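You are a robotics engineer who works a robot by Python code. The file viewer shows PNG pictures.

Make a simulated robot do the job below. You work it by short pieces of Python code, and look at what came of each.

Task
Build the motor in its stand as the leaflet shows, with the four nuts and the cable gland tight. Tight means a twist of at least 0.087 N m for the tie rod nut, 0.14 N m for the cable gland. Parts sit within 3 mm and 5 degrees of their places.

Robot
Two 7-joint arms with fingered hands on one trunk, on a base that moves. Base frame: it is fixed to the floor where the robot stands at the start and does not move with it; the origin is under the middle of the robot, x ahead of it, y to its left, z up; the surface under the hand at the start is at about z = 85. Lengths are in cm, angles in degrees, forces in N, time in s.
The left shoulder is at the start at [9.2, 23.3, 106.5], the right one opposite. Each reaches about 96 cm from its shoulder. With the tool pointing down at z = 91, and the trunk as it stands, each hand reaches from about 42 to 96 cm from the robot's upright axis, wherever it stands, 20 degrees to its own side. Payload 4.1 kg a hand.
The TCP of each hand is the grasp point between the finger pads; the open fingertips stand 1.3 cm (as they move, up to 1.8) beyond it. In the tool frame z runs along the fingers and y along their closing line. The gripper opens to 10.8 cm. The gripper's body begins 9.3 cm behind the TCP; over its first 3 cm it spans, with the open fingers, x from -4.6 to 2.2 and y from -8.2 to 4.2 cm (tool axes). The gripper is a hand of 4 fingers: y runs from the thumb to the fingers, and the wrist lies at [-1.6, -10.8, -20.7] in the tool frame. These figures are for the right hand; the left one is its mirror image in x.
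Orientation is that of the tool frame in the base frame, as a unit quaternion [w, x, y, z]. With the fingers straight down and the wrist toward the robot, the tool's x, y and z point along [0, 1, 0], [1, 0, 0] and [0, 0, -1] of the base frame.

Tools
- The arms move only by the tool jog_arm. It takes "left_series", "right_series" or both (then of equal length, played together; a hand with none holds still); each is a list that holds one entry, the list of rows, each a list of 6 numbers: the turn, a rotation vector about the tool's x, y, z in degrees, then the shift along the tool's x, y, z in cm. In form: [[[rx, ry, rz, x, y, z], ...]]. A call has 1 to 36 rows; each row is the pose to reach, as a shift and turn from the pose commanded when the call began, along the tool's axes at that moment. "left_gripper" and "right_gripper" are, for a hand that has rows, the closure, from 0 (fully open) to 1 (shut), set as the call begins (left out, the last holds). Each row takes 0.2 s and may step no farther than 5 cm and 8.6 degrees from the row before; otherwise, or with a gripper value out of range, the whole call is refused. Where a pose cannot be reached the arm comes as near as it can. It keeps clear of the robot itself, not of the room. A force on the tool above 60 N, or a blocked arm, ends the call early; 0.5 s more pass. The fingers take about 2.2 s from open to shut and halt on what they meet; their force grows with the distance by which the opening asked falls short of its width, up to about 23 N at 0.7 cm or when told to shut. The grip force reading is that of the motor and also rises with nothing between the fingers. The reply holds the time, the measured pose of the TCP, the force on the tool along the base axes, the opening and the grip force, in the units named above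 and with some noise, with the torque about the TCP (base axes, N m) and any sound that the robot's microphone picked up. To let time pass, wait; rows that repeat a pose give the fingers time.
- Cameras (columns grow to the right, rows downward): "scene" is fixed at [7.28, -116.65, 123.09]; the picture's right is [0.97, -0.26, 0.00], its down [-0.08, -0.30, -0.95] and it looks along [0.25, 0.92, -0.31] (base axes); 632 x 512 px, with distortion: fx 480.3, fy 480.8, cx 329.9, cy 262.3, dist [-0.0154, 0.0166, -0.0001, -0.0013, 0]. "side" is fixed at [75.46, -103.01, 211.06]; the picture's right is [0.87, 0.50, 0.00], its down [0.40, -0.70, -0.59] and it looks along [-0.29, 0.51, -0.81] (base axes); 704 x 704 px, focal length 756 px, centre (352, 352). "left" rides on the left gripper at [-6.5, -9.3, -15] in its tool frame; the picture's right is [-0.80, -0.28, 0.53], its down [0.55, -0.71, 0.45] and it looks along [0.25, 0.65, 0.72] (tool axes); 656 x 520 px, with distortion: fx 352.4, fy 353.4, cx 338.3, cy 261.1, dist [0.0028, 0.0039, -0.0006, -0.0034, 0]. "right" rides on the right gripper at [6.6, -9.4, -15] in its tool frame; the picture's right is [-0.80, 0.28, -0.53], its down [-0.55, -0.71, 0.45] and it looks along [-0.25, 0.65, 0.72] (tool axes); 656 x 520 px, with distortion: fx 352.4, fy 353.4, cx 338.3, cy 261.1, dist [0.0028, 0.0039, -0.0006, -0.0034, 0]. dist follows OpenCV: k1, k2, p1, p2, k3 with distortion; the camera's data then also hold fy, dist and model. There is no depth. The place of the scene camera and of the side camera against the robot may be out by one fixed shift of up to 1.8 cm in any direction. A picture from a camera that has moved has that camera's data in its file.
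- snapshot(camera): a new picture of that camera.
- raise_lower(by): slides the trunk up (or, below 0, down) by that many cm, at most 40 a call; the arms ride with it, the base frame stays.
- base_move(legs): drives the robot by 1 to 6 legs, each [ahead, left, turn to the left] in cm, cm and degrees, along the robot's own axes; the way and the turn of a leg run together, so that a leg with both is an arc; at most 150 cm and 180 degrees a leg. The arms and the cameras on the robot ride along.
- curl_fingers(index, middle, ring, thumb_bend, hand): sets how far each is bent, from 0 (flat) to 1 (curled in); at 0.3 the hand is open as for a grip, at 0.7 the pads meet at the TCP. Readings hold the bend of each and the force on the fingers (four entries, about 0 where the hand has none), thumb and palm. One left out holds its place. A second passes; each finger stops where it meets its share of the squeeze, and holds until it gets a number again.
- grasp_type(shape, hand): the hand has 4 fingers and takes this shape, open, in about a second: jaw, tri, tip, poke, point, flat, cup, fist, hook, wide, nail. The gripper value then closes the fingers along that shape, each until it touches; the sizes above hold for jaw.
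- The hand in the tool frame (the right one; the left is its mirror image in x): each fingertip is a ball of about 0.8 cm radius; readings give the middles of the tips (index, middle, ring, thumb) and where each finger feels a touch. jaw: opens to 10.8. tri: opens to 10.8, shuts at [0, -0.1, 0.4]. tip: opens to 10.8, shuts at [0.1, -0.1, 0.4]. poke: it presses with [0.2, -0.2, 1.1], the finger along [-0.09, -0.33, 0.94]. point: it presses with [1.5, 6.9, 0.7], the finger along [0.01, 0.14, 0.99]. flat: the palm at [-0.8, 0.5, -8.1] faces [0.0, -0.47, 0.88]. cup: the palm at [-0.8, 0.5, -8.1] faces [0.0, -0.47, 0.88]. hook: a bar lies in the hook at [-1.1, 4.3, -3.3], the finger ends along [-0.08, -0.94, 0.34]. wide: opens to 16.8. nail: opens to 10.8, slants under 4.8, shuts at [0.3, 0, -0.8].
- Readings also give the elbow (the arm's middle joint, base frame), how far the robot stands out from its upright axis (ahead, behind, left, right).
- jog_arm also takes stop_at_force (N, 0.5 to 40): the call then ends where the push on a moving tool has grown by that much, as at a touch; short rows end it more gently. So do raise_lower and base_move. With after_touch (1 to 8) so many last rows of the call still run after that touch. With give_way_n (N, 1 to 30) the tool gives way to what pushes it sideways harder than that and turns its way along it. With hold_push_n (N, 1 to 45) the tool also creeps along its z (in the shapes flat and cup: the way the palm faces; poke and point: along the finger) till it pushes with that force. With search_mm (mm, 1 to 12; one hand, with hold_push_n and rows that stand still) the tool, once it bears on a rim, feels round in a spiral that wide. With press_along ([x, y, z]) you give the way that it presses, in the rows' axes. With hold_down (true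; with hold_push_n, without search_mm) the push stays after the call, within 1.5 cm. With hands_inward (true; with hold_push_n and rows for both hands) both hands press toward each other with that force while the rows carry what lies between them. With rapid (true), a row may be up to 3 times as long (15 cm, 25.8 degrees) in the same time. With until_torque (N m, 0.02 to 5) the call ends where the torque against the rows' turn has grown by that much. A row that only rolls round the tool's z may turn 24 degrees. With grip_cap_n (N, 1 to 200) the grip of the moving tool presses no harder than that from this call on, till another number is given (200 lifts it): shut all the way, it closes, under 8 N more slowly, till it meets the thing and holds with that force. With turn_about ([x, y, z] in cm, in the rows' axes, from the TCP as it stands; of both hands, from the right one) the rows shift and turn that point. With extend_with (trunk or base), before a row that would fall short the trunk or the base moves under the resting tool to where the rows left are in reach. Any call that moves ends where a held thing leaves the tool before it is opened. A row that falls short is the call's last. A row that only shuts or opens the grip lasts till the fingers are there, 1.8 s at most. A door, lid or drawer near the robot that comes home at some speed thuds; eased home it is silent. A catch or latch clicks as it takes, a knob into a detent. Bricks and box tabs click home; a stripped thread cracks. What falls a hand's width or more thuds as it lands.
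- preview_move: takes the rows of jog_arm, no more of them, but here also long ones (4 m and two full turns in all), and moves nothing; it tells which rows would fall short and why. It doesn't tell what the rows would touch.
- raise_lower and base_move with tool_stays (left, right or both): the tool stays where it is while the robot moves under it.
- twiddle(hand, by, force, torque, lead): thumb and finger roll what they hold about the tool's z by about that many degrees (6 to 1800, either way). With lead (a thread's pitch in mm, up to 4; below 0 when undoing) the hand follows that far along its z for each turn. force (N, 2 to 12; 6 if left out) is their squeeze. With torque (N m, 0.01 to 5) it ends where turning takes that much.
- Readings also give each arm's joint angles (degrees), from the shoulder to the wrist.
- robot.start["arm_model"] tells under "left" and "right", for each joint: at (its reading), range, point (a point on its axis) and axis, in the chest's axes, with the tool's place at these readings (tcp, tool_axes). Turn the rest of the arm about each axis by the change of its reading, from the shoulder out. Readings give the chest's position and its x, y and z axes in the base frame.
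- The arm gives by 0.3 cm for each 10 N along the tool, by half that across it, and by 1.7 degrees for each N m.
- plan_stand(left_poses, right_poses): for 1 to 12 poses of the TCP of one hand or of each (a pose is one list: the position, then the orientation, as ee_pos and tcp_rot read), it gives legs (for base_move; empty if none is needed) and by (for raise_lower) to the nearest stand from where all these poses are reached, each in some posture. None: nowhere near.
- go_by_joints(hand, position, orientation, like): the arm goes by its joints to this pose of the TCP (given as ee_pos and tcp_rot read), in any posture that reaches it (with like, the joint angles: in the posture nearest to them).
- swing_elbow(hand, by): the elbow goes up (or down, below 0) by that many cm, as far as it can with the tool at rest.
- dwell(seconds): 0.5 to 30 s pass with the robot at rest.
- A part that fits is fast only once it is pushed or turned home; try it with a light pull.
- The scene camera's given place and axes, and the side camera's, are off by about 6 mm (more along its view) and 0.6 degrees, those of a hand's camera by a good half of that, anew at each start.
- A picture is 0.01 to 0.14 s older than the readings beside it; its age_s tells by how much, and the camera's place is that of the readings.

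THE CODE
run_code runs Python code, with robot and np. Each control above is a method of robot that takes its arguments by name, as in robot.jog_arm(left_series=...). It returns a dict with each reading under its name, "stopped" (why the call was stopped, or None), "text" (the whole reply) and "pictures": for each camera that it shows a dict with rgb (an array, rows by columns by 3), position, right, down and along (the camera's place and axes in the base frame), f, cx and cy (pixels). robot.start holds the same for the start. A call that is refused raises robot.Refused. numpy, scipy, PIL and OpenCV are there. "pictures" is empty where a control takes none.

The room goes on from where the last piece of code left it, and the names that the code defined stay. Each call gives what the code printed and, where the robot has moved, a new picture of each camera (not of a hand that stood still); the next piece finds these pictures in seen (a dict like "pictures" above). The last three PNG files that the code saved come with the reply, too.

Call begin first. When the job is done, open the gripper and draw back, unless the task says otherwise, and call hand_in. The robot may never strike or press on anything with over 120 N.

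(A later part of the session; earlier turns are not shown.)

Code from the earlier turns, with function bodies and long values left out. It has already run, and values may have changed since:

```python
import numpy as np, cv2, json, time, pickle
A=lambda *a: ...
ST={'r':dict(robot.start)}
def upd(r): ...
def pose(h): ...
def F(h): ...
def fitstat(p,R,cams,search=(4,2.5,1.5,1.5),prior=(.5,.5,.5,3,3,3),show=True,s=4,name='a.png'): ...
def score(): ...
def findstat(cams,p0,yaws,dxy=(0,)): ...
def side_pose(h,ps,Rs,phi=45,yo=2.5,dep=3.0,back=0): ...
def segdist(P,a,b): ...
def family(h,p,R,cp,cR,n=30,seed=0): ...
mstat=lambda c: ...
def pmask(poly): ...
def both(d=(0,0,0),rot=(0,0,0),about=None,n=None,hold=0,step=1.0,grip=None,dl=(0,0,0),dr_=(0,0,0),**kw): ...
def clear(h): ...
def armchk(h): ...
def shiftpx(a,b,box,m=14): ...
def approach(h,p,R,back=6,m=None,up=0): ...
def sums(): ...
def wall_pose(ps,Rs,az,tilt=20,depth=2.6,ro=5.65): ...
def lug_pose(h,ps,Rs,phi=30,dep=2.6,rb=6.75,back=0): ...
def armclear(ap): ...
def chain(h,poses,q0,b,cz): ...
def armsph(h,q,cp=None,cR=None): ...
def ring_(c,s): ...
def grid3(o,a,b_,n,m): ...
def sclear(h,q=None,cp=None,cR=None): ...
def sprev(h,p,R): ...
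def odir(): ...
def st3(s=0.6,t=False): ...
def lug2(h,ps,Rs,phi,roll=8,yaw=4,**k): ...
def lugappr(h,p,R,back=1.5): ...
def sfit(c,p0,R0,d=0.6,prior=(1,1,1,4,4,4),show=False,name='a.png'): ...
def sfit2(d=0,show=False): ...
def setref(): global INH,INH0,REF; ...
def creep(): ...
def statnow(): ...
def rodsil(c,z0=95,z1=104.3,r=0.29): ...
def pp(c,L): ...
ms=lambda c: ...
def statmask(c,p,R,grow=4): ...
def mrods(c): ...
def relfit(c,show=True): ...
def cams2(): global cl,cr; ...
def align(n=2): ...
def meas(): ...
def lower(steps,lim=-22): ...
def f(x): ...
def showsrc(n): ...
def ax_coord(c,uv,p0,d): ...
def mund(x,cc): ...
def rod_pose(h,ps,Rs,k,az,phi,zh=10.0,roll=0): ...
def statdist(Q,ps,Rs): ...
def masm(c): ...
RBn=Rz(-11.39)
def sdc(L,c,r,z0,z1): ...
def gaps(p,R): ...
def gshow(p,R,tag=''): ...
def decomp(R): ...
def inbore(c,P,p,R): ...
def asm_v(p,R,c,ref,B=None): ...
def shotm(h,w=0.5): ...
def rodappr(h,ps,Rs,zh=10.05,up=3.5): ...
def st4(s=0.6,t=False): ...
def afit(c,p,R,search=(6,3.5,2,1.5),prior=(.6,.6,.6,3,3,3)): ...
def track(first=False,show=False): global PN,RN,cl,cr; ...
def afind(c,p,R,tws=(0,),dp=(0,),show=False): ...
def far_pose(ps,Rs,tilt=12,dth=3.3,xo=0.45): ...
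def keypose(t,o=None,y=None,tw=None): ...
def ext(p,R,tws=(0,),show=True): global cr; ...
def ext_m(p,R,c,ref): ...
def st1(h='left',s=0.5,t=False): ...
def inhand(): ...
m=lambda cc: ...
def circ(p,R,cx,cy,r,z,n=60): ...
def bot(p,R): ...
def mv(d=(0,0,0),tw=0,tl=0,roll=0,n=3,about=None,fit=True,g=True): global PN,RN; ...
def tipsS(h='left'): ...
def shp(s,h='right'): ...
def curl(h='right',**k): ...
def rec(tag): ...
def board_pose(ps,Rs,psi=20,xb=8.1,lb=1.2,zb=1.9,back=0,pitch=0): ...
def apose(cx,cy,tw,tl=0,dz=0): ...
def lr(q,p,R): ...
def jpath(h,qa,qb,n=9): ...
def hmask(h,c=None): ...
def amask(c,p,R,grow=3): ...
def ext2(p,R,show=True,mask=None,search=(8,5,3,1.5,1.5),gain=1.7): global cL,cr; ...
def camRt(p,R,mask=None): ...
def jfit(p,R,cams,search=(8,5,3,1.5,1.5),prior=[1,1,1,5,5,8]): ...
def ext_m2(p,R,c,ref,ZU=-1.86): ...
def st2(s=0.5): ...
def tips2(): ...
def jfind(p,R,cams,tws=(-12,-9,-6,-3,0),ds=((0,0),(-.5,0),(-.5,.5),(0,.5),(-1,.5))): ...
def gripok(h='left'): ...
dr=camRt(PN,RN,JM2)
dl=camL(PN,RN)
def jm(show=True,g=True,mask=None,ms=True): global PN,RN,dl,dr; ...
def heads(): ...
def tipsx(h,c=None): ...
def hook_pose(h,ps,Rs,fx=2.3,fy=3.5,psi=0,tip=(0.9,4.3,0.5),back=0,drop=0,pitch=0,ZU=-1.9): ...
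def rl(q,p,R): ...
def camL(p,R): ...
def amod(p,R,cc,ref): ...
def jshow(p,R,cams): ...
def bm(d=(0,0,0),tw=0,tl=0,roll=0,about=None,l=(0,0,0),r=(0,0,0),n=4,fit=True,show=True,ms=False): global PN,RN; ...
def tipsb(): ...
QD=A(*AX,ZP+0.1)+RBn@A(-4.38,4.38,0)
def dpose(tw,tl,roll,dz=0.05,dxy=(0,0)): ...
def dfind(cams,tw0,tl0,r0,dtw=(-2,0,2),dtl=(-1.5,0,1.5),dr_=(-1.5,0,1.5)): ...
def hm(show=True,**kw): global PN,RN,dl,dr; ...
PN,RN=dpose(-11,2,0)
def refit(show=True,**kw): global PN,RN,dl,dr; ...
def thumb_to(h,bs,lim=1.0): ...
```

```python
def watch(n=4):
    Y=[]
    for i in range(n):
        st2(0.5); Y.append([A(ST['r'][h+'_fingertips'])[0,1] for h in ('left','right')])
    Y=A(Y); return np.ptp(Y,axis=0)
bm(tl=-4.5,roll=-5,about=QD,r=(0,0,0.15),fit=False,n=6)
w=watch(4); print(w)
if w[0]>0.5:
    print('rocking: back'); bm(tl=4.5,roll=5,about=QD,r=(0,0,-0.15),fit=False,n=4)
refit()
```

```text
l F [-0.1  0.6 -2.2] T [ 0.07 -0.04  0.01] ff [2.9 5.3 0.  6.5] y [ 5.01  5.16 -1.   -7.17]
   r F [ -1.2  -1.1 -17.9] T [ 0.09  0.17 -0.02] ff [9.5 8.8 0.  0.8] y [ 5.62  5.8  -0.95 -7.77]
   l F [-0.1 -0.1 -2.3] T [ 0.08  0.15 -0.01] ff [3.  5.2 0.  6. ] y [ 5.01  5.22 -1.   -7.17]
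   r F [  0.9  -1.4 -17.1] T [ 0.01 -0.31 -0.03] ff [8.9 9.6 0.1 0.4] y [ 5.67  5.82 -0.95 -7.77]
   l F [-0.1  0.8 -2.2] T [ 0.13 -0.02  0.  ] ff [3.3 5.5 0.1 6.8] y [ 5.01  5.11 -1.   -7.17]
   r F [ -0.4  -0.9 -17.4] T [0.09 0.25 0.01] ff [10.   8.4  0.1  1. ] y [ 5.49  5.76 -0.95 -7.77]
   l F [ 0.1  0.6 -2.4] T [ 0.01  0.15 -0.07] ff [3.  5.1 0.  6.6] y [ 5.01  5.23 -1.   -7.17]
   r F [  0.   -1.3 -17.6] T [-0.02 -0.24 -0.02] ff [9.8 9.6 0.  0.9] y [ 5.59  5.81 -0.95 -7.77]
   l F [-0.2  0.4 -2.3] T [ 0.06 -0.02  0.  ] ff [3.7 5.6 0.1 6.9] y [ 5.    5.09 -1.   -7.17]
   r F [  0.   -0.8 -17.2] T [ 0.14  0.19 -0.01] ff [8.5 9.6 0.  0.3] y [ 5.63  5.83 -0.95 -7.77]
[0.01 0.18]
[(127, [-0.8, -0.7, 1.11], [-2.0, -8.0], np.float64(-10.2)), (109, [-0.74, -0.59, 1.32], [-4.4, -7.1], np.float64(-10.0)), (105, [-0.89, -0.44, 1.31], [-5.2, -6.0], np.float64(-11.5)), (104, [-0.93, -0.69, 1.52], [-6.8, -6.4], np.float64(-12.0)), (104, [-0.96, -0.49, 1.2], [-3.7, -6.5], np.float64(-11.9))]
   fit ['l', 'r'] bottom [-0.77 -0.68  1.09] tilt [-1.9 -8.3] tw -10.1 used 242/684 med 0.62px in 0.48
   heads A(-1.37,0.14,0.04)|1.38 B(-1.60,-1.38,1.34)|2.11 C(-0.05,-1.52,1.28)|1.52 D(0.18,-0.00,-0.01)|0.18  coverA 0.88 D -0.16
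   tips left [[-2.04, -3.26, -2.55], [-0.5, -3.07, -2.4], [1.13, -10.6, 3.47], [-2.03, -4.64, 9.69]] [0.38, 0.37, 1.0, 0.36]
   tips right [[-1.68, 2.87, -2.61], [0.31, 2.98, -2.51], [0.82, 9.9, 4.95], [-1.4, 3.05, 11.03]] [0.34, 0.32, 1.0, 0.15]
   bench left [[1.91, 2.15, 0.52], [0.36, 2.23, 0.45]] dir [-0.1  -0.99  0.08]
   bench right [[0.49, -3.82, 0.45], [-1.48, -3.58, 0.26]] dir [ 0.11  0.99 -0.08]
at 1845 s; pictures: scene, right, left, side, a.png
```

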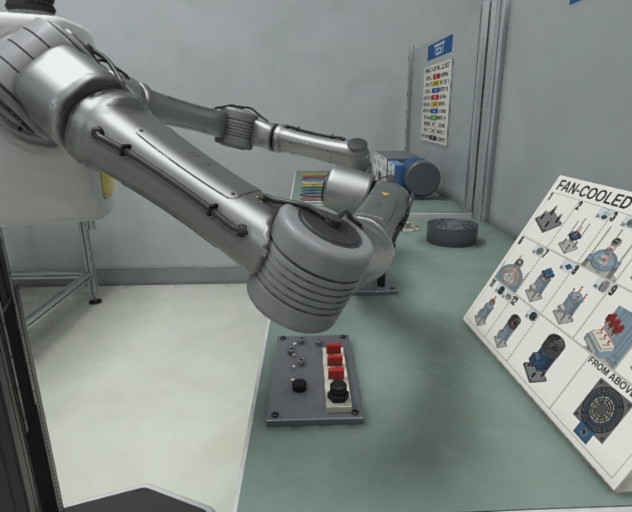

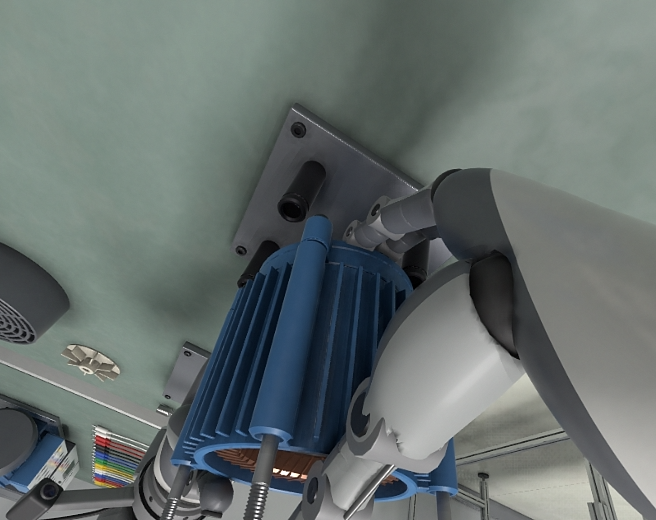

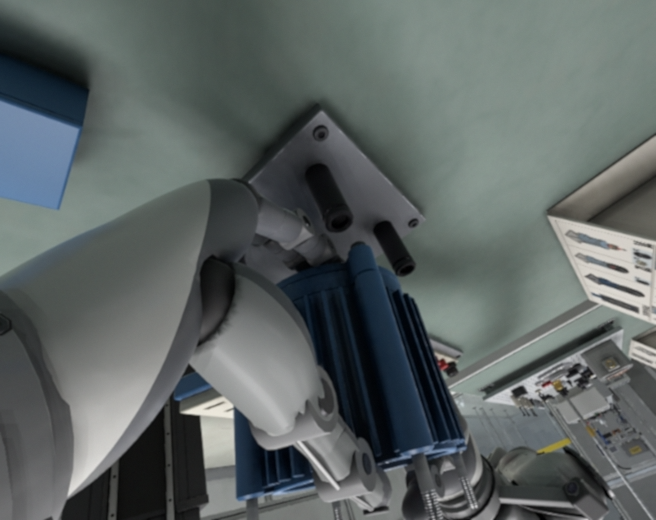

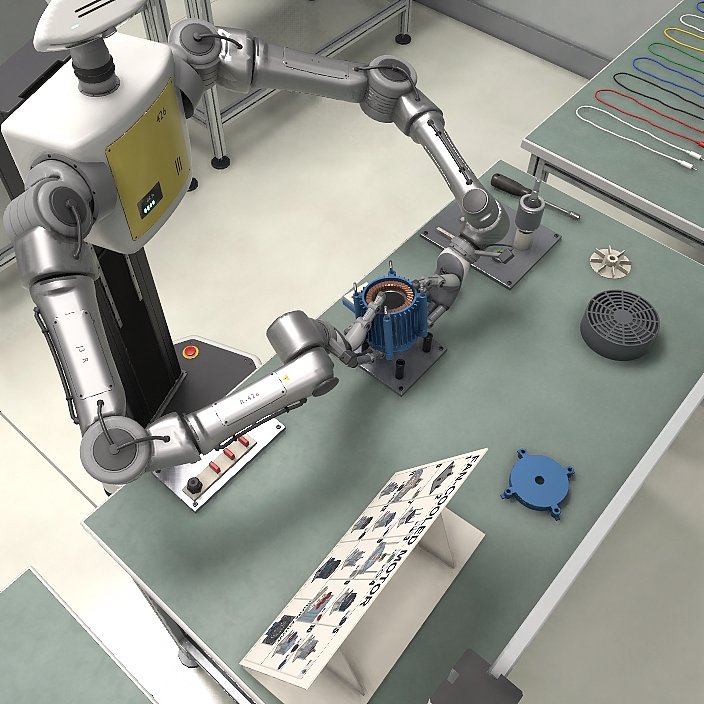

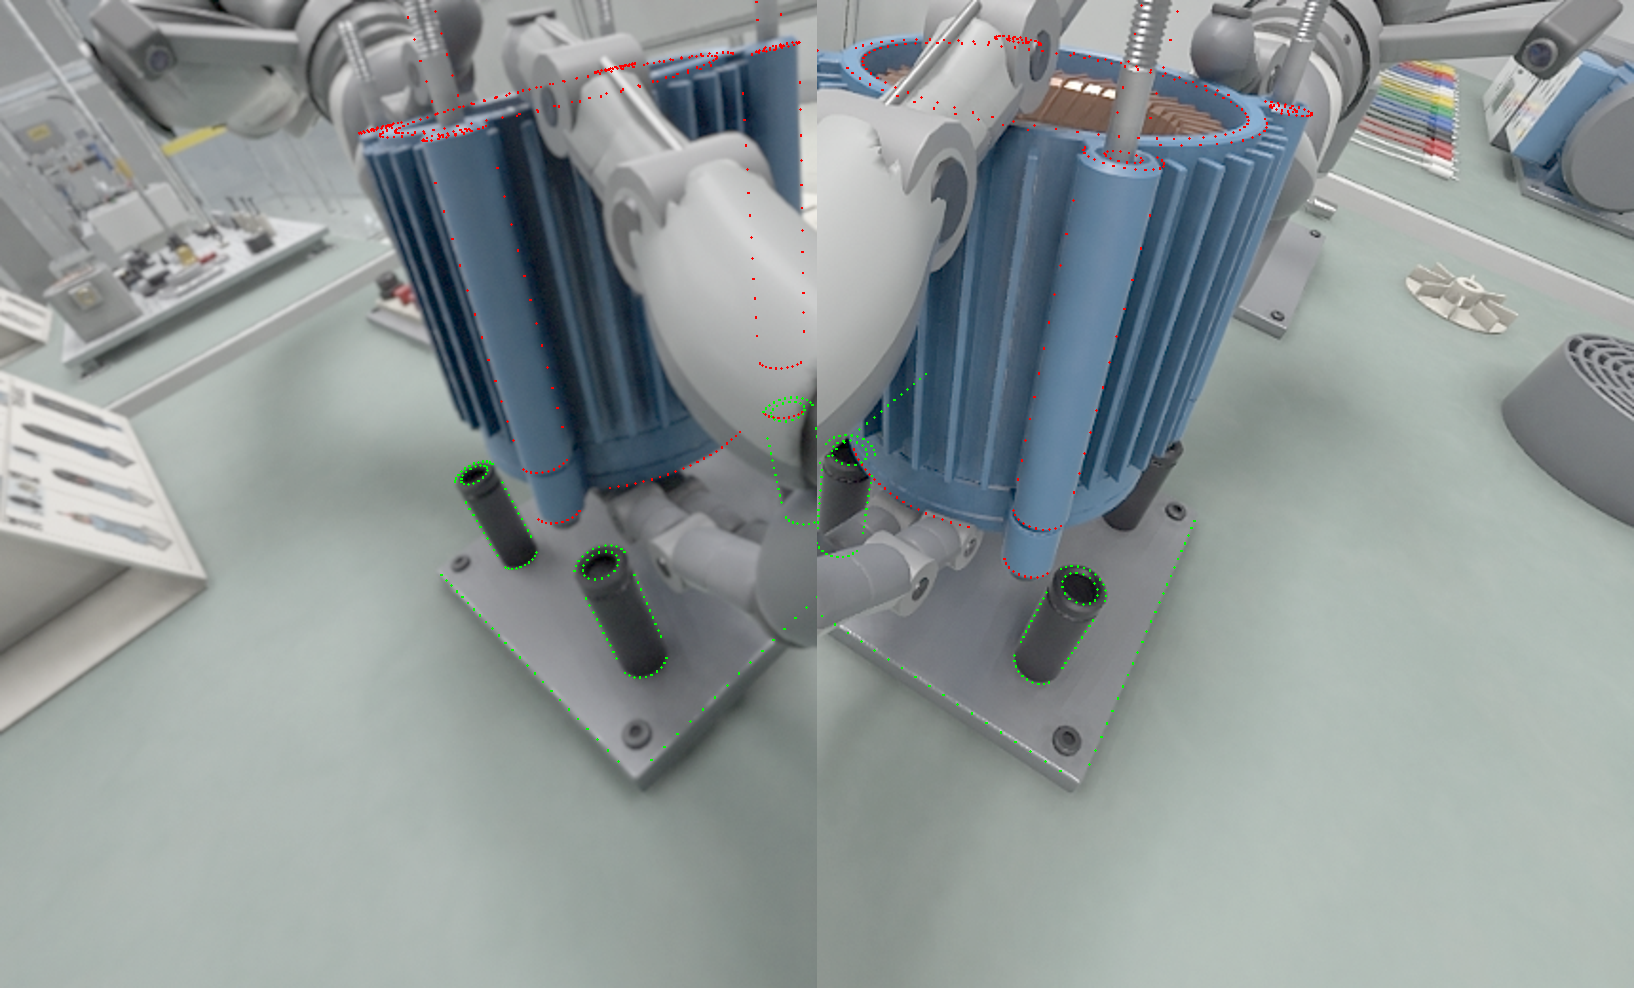

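```python
bm(tl=3,roll=-4,about=QD,r=(0,0,0.1),fit=False,n=5)
w=watch(3); print(w)
if w[0]>0.5:
    print('rocking: back'); bm(tl=-3,roll=4,about=QD,r=(0,0,-0.1),fit=False,n=4)
refit()
```

```text
l F [ 0.5  2.3 -1.9] T [ 0.01  0.11 -0.02] ff [3.  5.3 0.2 6.6] y [ 5.01  5.25 -1.   -7.19]
   r F [ -0.5  -2.1 -18.2] T [ 0.   -0.25 -0.01] ff [ 8.8 10.1  0.   0.1] y [ 5.85  5.83 -0.95 -7.77]
   l F [-0.4  2.4 -2.4] T [0.03 0.01 0.01] ff [3.  5.3 0.  6.6] y [ 5.01  5.25 -1.   -7.19]
   r F [ -0.6  -1.7 -18.4] T [ 0.11 -0.01 -0.05] ff [9.4 9.4 0.  0.1] y [ 5.67  5.93 -0.95 -7.77]
   l F [ 0.5  2.3 -2.9] T [ 0.15  0.09 -0.04] ff [3.  5.4 0.1 5.8] y [ 5.01  5.25 -1.   -7.09]
   r F [ -0.6  -1.6 -17.2] T [ 0.02 -0.17  0.06] ff [7.8 9.5 0.  0.1] y [ 5.93  6.07 -0.95 -7.77]
   l F [-0.7  1.7 -2.7] T [ 0.    0.04 -0.02] ff [2.8 5.1 0.1 6.6] y [ 5.01  5.21 -1.   -7.18]
   r F [  0.   -2.7 -17.3] T [ 0.11  0.   -0.03] ff [10.   8.3  0.   0.2] y [ 5.56  5.88 -0.95 -7.77]
[0.   0.37]
[(133, [-0.96, -0.56, 1.24], [-5.6, -4.7], np.float64(-11.6)), (130, [-0.81, -0.5, 1.25], [-5.7, -4.3], np.float64(-10.0)), (123, [-0.91, -0.62, 1.26], [-6.3, -5.3], np.float64(-11.6)), (123, [-0.91, -0.6, 1.25], [-6.2, -5.2], np.float64(-11.6)), (123, [-0.91, -0.68, 1.37], [-7.6, -5.0], np.float64(-11.8))]
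   fit ['l', 'r'] bottom [-0.97 -0.56  1.25] tilt [-5.6 -4.6] tw -11.6 used 243/684 med 0.48px in 0.53
   heads A(-1.73,0.37,0.74)|1.77 B(-1.94,-1.35,1.59)|2.36 C(-0.15,-1.57,0.90)|1.58 D(0.07,0.15,0.04)|0.17  coverA 0.93 D 0.05
   tips left [[-2.16, -3.13, -2.55], [-0.66, -2.99, -2.53], [1.23, -10.57, 3.37], [-1.94, -4.75, 9.7]] [0.38, 0.37, 1.0, 0.18]
   tips right [[-1.94, 2.8, -2.52], [0.15, 3.12, -2.55], [0.21, 9.91, 4.92], [-1.66, 2.97, 11.02]] [0.35, 0.33, 1.0, 0.16]
   bench left [[1.85, 1.98, 0.37], [0.35, 2.15, 0.25]] dir [-0.1  -0.98  0.16]
   bench right [[0.41, -3.75, 0.85], [-1.69, -3.66, 0.64]] dir [ 0.1   0.98 -0.16]
at 1849 s; pictures: scene, right, left, side, a.png
```

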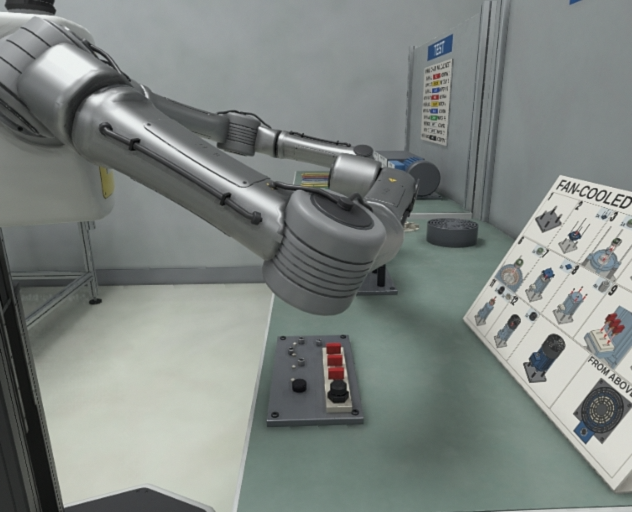

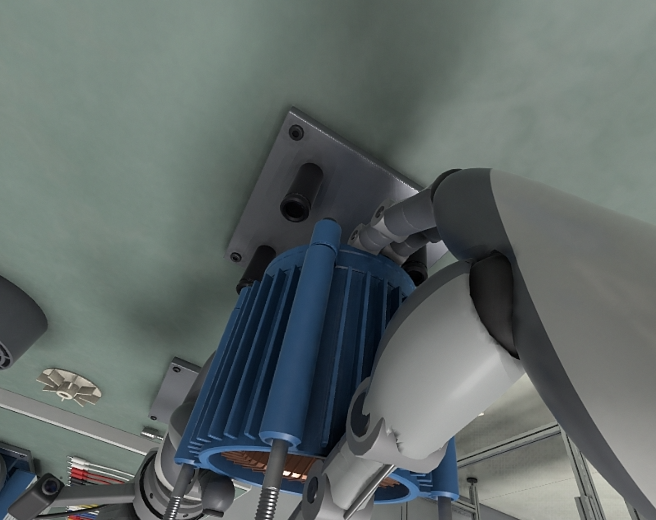

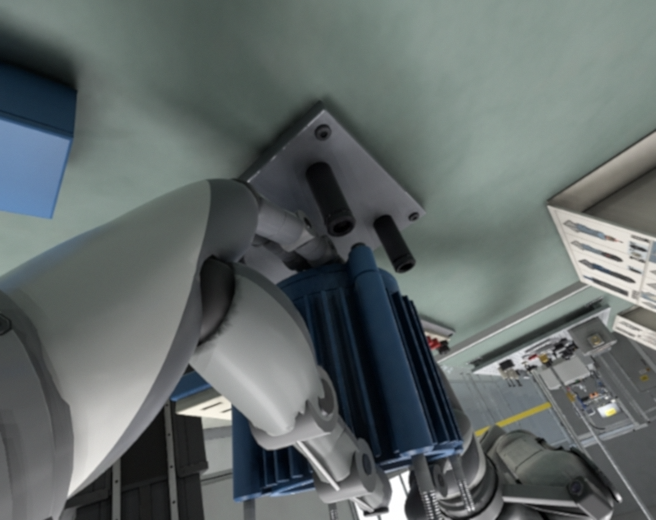

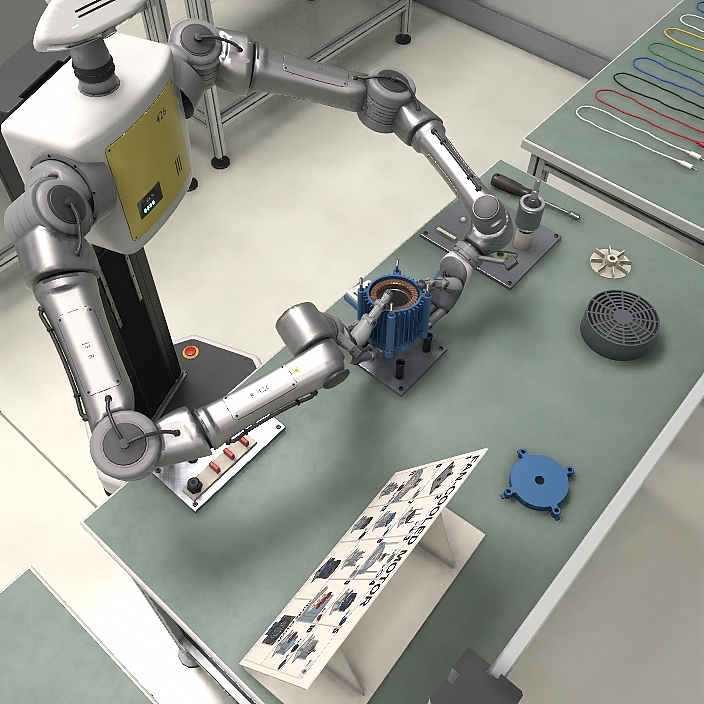

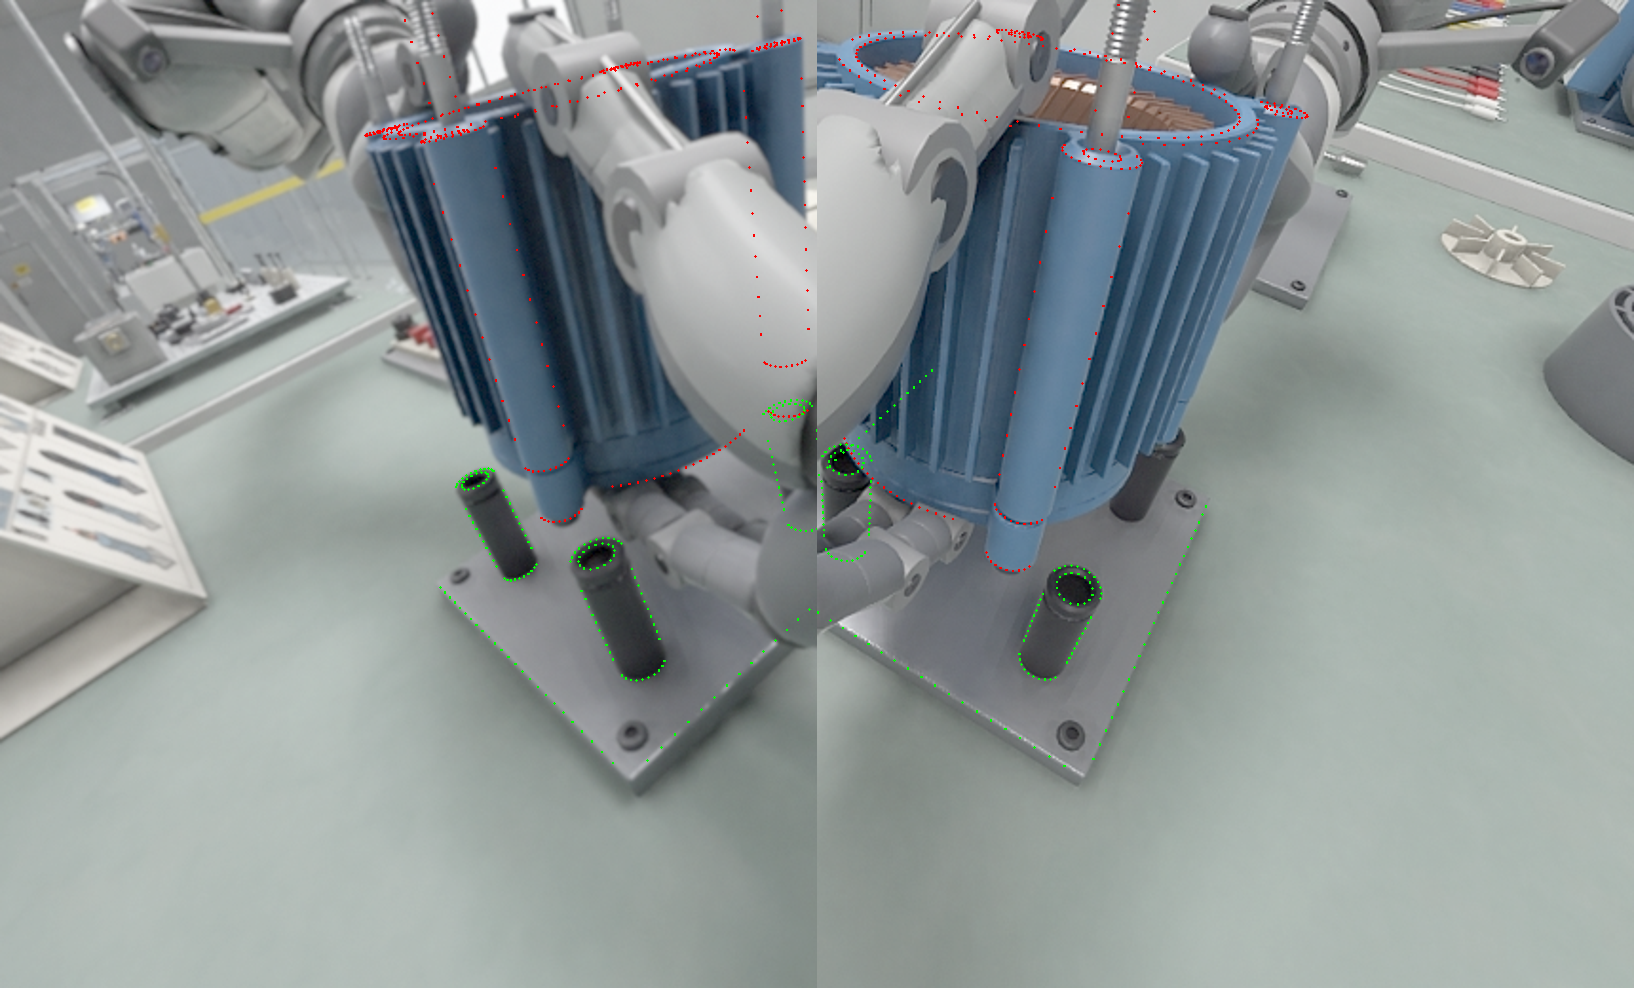

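```python
bm(tw=10.5,about=QD,fit=False,n=8)
w=watch(2); print(w)
refit()
```

```text
l F [ 0.9  1.4 -1.6] T [-0.1  -0.06  0.04] ff [2.5 5.  0.  6.4] y [ 4.88  5.   -1.   -7.26]
   r F [  0.6  -2.8 -17.9] T [ 0.07 -0.01  0.01] ff [13.5  9.6  0.   0.3] y [ 5.54  5.69 -0.95 -7.77]
   l F [ 1.1  0.9 -1.7] T [-0.08 -0.07  0.02] ff [2.5 5.3 0.  6.8] y [ 4.88  5.   -1.   -7.26]
   r F [  0.9  -2.5 -17.9] T [ 0.02 -0.06  0.03] ff [12.2 11.4  0.   0.3] y [ 5.62  5.66 -0.95 -7.77]
   l F [ 0.8  1.7 -1.6] T [ 0.03 -0.04  0.01] ff [2.4 5.1 0.  6.4] y [ 4.83  5.   -1.   -7.26]
   r F [  0.7  -2.7 -17.7] T [ 0.05 -0.01 -0.03] ff [11.5  9.5  0.   0.3] y [ 5.47  5.75 -0.95 -7.77]
[0.05 0.15]
[(131, [-0.12, 0.21, 1.31], [-4.5, -6.2], np.float64(-1.6)), (131, [-0.06, -0.01, 1.39], [-5.7, -6.9], np.float64(-1.3)), (126, [-0.26, 0.51, 1.18], [-2.7, -4.5], np.float64(-2.6)), (126, [-0.08, 0.09, 1.35], [-5.2, -6.6], np.float64(-1.2)), (122, [0.05, 0.09, 1.37], [-4.9, -6.0], np.float64(0.6))]
   fit ['l', 'r'] bottom [-0.11  0.2   1.31] tilt [-4.8 -6.4] tw -1.5 used 177/446 med 0.47px in 0.57
   heads A(-0.17,0.27,0.74)|0.32 B(-0.22,0.08,1.73)|0.23 C(0.05,0.05,1.03)|0.07 D(0.10,0.24,0.04)|0.26  coverA -0.21 D 0.07
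   tips left [[-2.18, -3.2, -2.37], [-0.61, -3.11, -2.3], [1.31, -10.6, 3.43], [-2.05, -4.97, 9.77]] [0.38, 0.37, 1.0, 0.17]
   tips right [[-1.77, 3.04, -2.43], [-0.47, 3.3, -2.5], [0.06, 10.06, 4.94], [-1.88, 3.1, 10.99]] [0.35, 0.33, 1.0, 0.16]
   bench left [[2.23, 3.28, 0.63], [0.66, 3.23, 0.54]] dir [ 0.08 -0.98  0.16]
   bench right [[1.64, -2.93, 1.04], [0.35, -3.17, 0.84]] dir [-0.08  0.98 -0.16]
at 1854 s; pictures: scene, right, left, side, a.png
```

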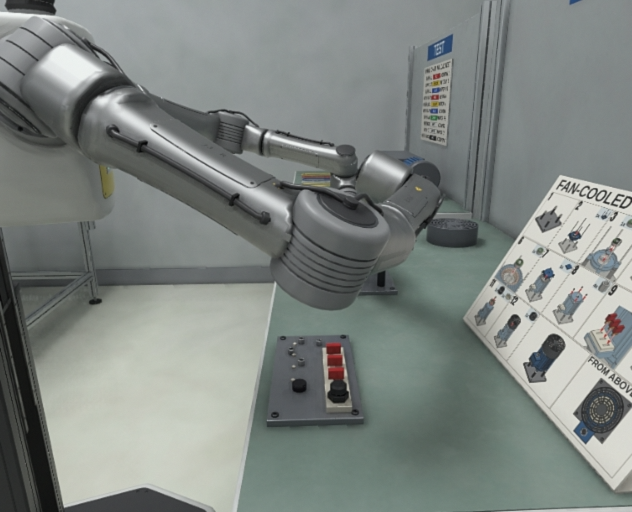

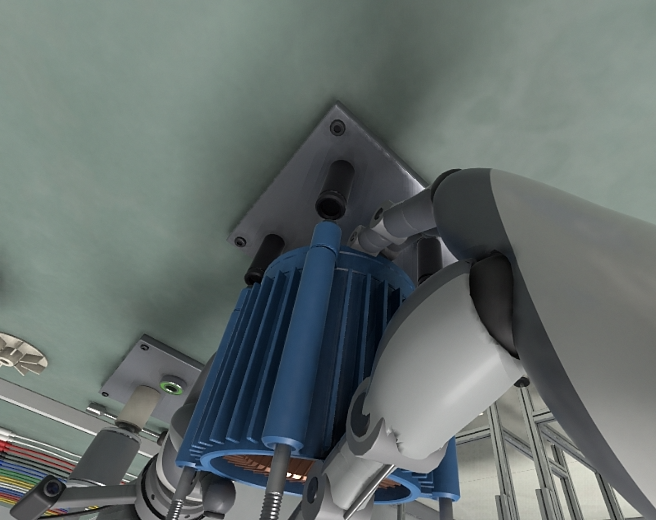

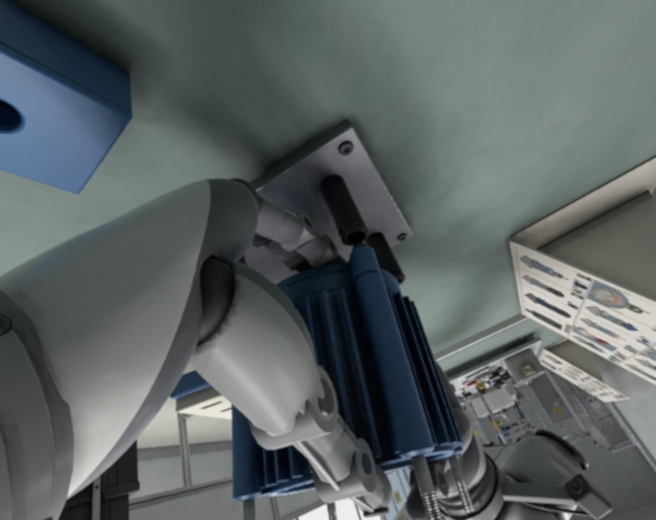

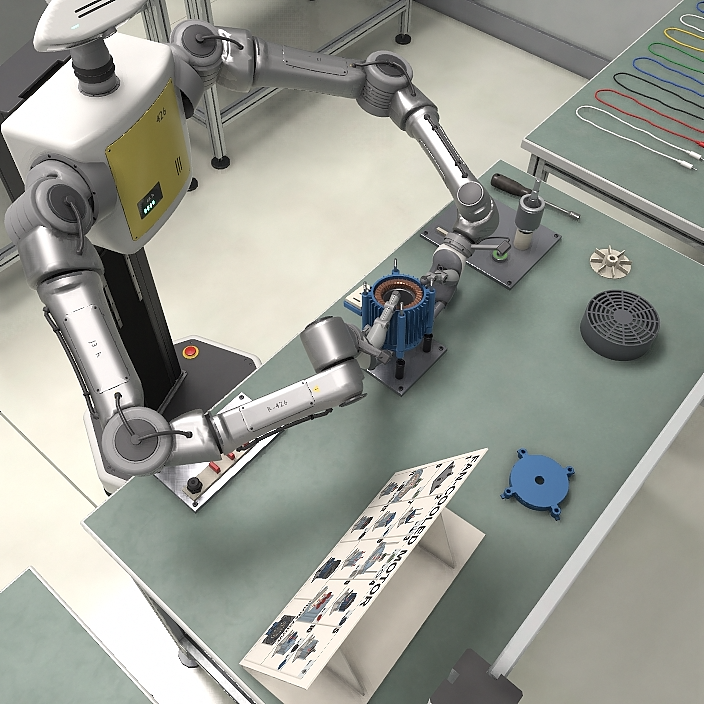

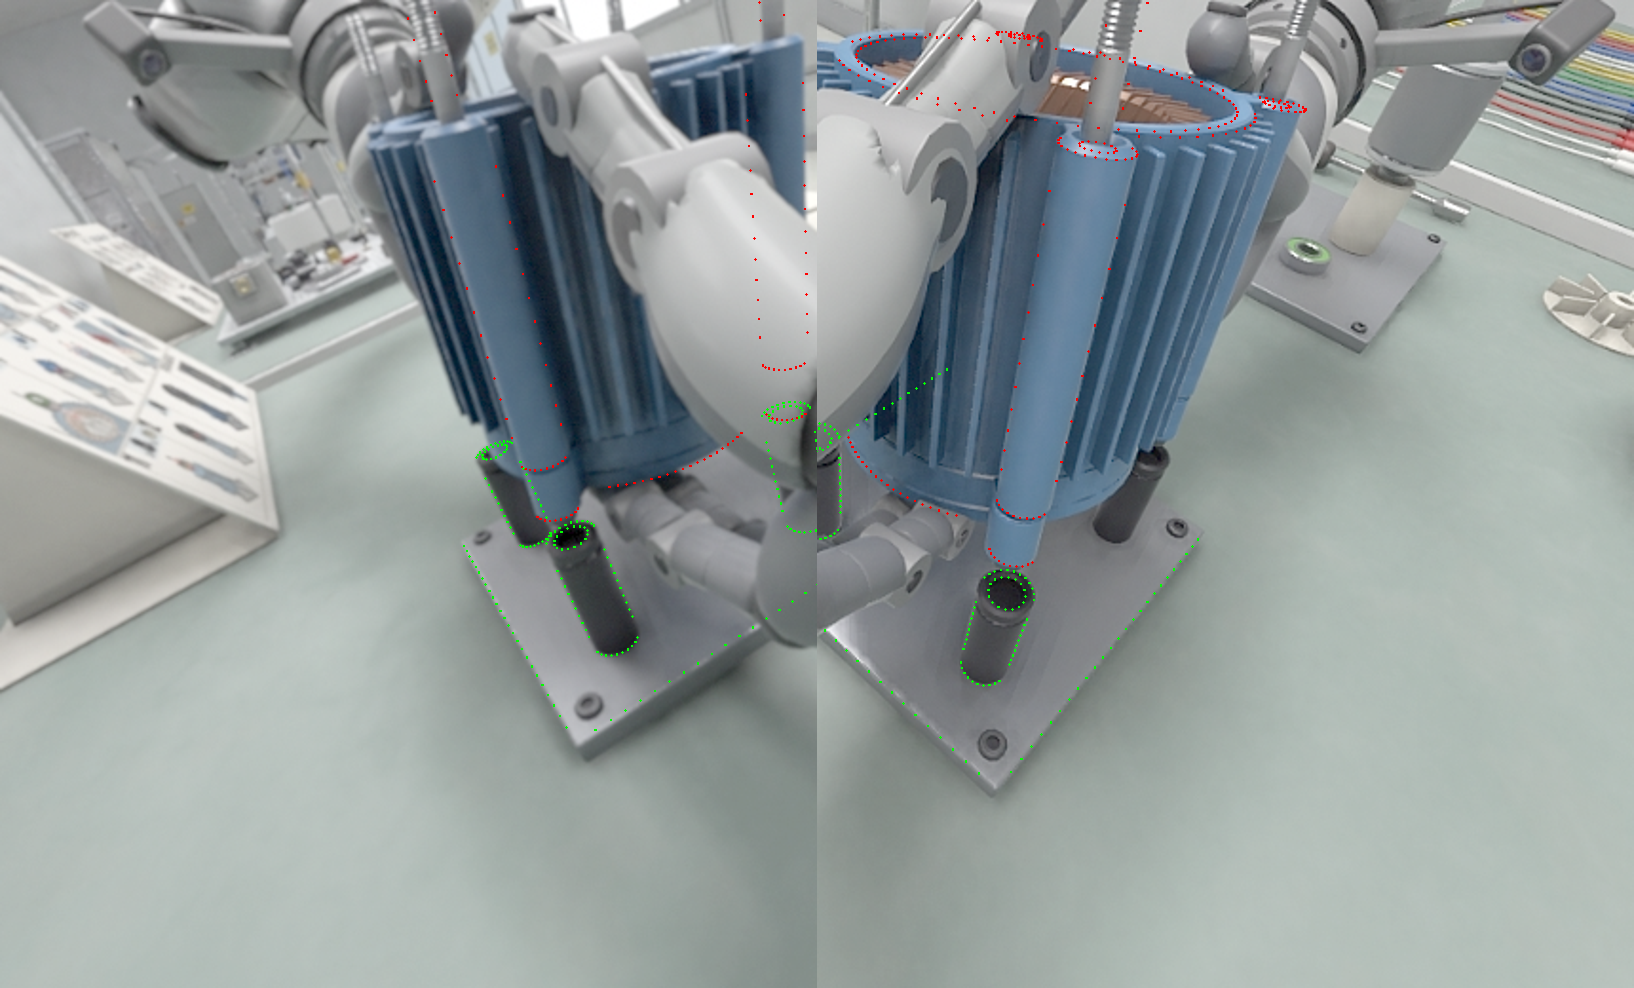

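```python
bm(tw=1.2,about=QD,fit=False,n=2)
bm(roll=3,tl=1.5,about=QD,fit=False,n=5)
refit()
```

```text
l F [ 0.1  1.9 -1. ] T [-0.02  0.03 -0.02] ff [2.4 5.  0.1 7.5] y [ 4.83  5.   -1.   -7.26]
   r F [  1.1  -3.5 -17.1] T [ 0.01 -0.07 -0.01] ff [12.7 10.4  0.   0.2] y [ 5.47  5.75 -0.95 -7.77]
   l F [ 0.3  1.5 -2.8] T [ 0.04 -0.01  0.  ] ff [2.5 4.9 0.1 5. ] y [ 4.89  5.11 -1.   -7.19]
   r F [  0.1  -3.  -16.8] T [-0.   -0.04  0.01] ff [12.7  9.9  0.   0.4] y [ 5.43  5.75 -0.95 -7.77]
[(129, [0.04, 0.2, 0.94], [-1.7, -5.5], np.float64(-0.2)), (124, [0.15, 0.16, 1.01], [-2.2, -6.9], np.float64(0.1)), (121, [0.03, 0.15, 0.95], [-2.0, -5.4], np.float64(-0.1)), (121, [-0.01, 0.08, 0.96], [-2.0, -4.9], np.float64(-0.1)), (119, [-0.15, 0.43, 0.81], [-0.3, -5.1], np.float64(-2.4))]
   fit ['l', 'r'] bottom [0.03 0.23 0.93] tilt [-1.7 -5.5] tw -0.2 used 258/684 med 0.52px in 0.55
   heads A(0.07,0.22,0.21)|0.23 B(0.03,0.21,1.05)|0.21 C(0.07,0.21,0.79)|0.22 D(0.11,0.22,-0.05)|0.25  coverA -0.33 D -0.01
   tips left [[-2.21, -3.16, -2.43], [-0.58, -3.1, -2.39], [1.24, -10.59, 3.47], [-2.05, -4.92, 9.72]] [0.38, 0.37, 1.0, 0.14]
   tips right [[-1.75, 3.0, -2.42], [-0.46, 3.28, -2.53], [0.05, 10.04, 4.92], [-1.93, 3.08, 10.95]] [0.35, 0.34, 1.0, 0.15]
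   bench left [[2.32, 3.36, 0.32], [0.68, 3.3, 0.21]] dir [ 0.1  -0.99  0.11]
   bench right [[1.82, -2.79, 0.47], [0.55, -3.08, 0.24]] dir [-0.11  0.99 -0.11]
at 1858 s; pictures: scene, right, left, side, a.png
```

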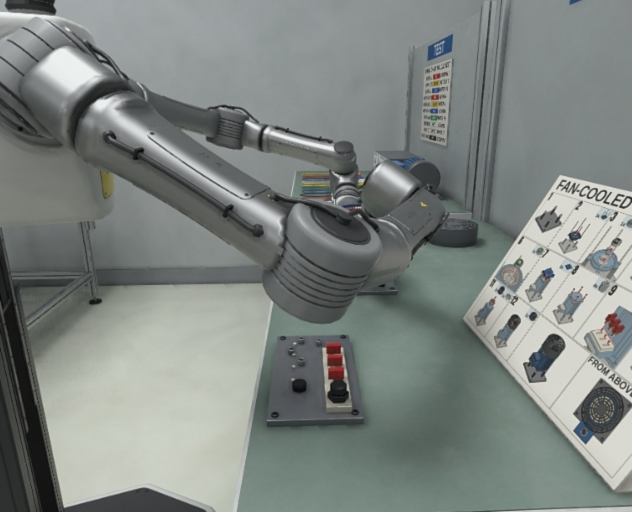

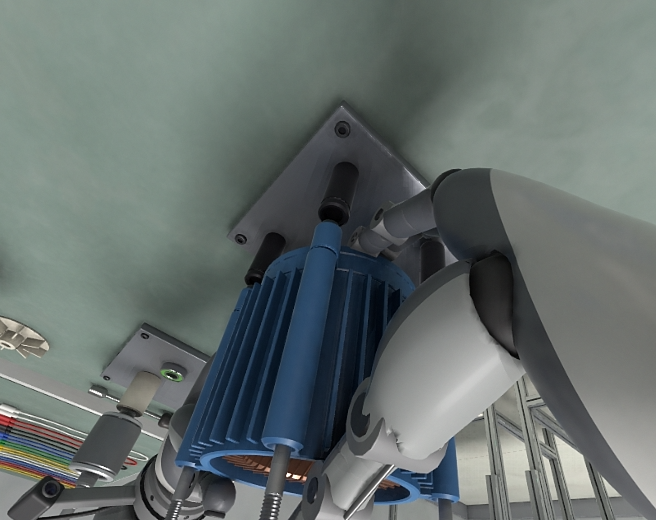

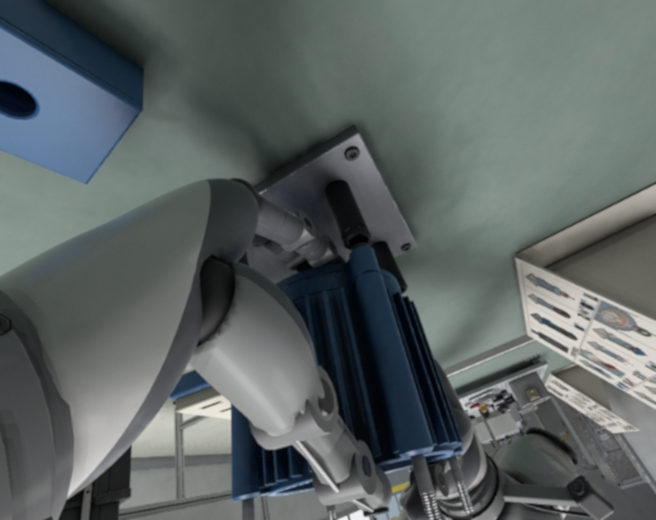

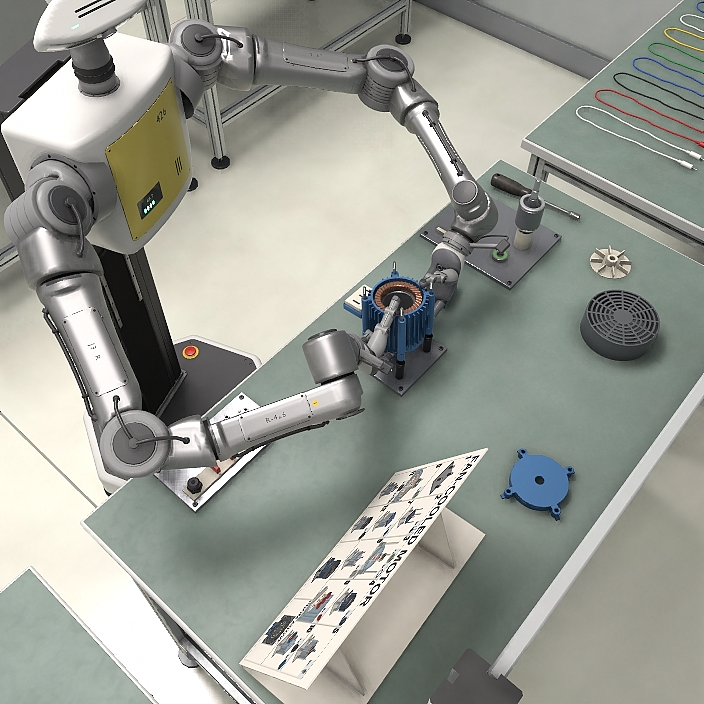

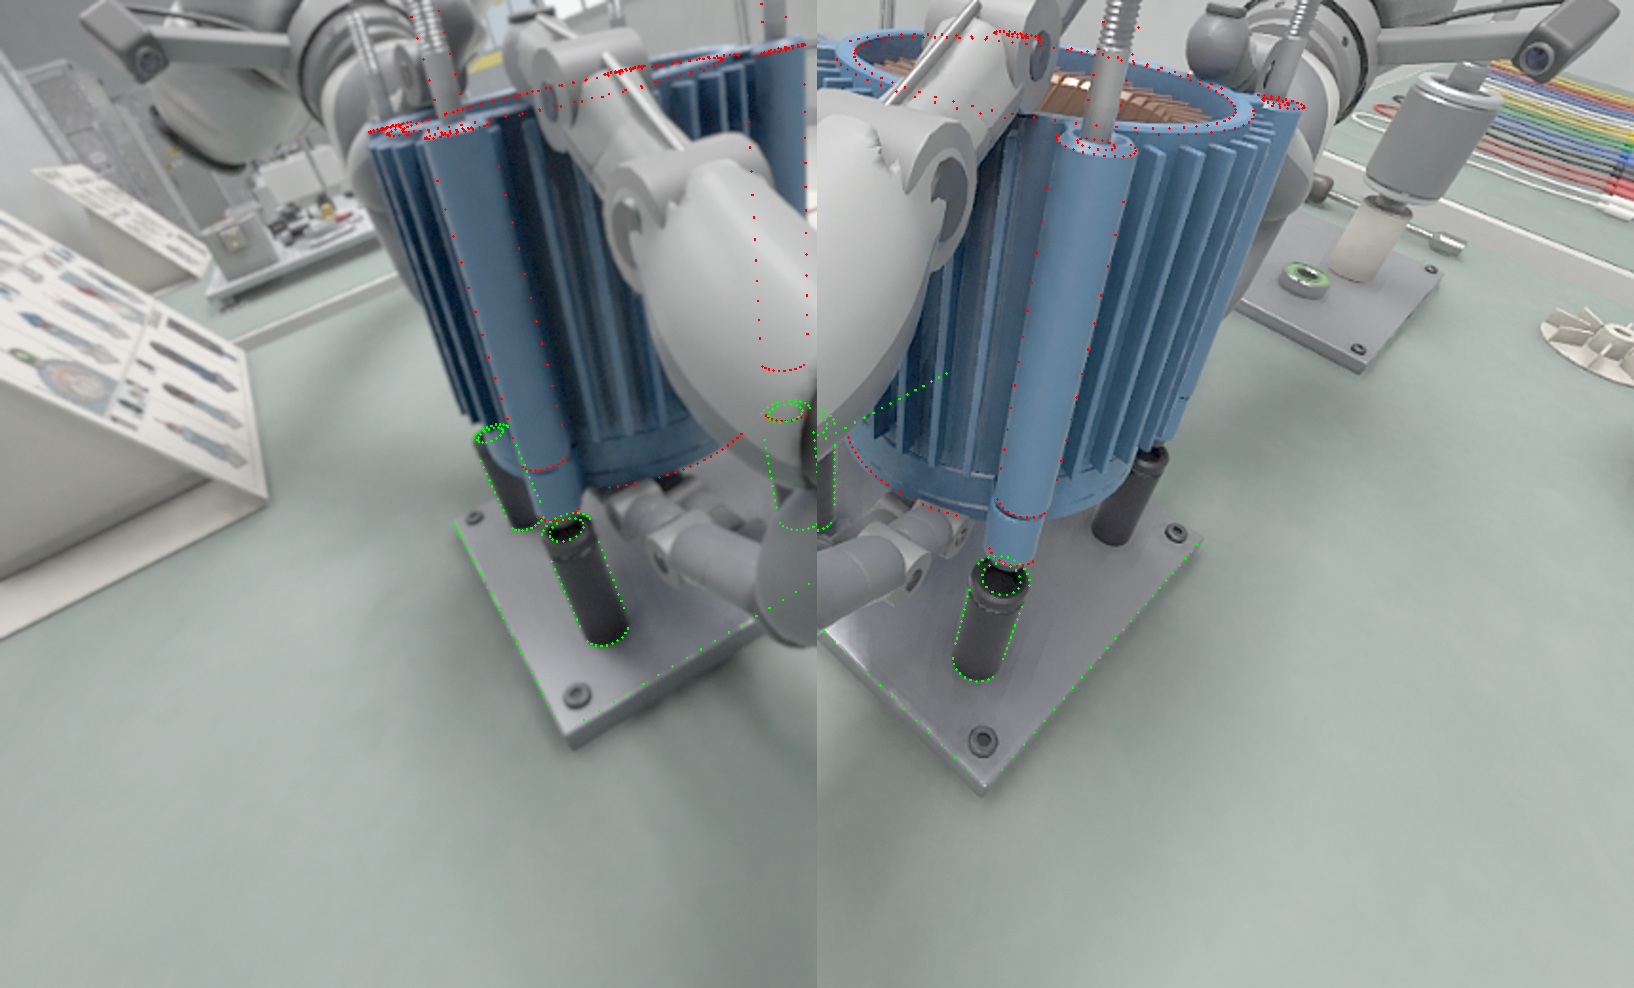

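```python
bm(roll=2.2,tl=2,about=QD,fit=False,n=4)
bm(tl=3.5,about=QD,fit=False,n=5)
refit()
```

```text
l F [ 0.8  1.8 -2.6] T [-0.06  0.03  0.  ] ff [2.6 4.8 0.1 5.5] y [ 4.89  5.18 -1.   -7.22]
   r F [  1.2  -2.7 -17.6] T [-0.03 -0.06 -0.01] ff [12.7 10.4  0.1  0.3] y [ 5.59  5.75 -0.95 -7.77]
   l F [ 1.1  0.7 -4.4] T [ 0.02 -0.05  0.  ] ff [2.2 5.4 0.  3.7] y [ 4.98  5.2  -1.   -6.89]
   r F [ -1.   -1.8 -17.2] T [ 0.03 -0.05  0.02] ff [11.4  8.3  0.1  0.2] y [ 5.49  5.73 -0.95 -7.77]
[(152, [-0.05, 0.15, 0.36], [0.2, 0.6], np.float64(-0.6)), (141, [-0.05, 0.13, 0.37], [0.1, 0.7], np.float64(-0.4)), (134, [0.08, 0.08, 0.44], [0.1, -0.5], np.float64(-0.2)), (123, [0.19, 0.28, 0.44], [-0.9, 0.1], np.float64(1.0)), (123, [-0.04, 0.08, 0.4], [-0.3, 0.7], np.float64(-0.4))]
   fit ['l', 'r'] bottom [-0.04  0.13  0.37] tilt [0.1 0.7] tw -0.4 used 249/684 med 0.50px in 0.56
   heads A(-0.08,0.16,-0.02)|0.18 B(-0.08,0.10,-0.12)|0.13 C(-0.02,0.10,-0.11)|0.10 D(-0.01,0.16,-0.01)|0.16  coverA -0.21 D -0.02
   tips left [[-2.17, -3.2, -2.55], [-0.64, -3.18, -2.55], [1.26, -10.55, 3.44], [-2.06, -4.56, 9.39]] [0.38, 0.37, 1.0, 0.33]
   tips right [[-1.76, 2.94, -2.42], [-0.64, 3.19, -2.49], [0.05, 10.08, 4.9], [-1.84, 3.16, 11.01]] [0.35, 0.34, 1.0, 0.15]
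   bench left [[2.14, 3.32, -0.5], [0.61, 3.31, -0.49]] dir [ 0.11 -0.99  0.06]
   bench right [[1.69, -2.82, -0.38], [0.56, -3.06, -0.43]] dir [-0.12  0.99 -0.06]
at 1863 s; pictures: scene, right, left, side, a.png
```

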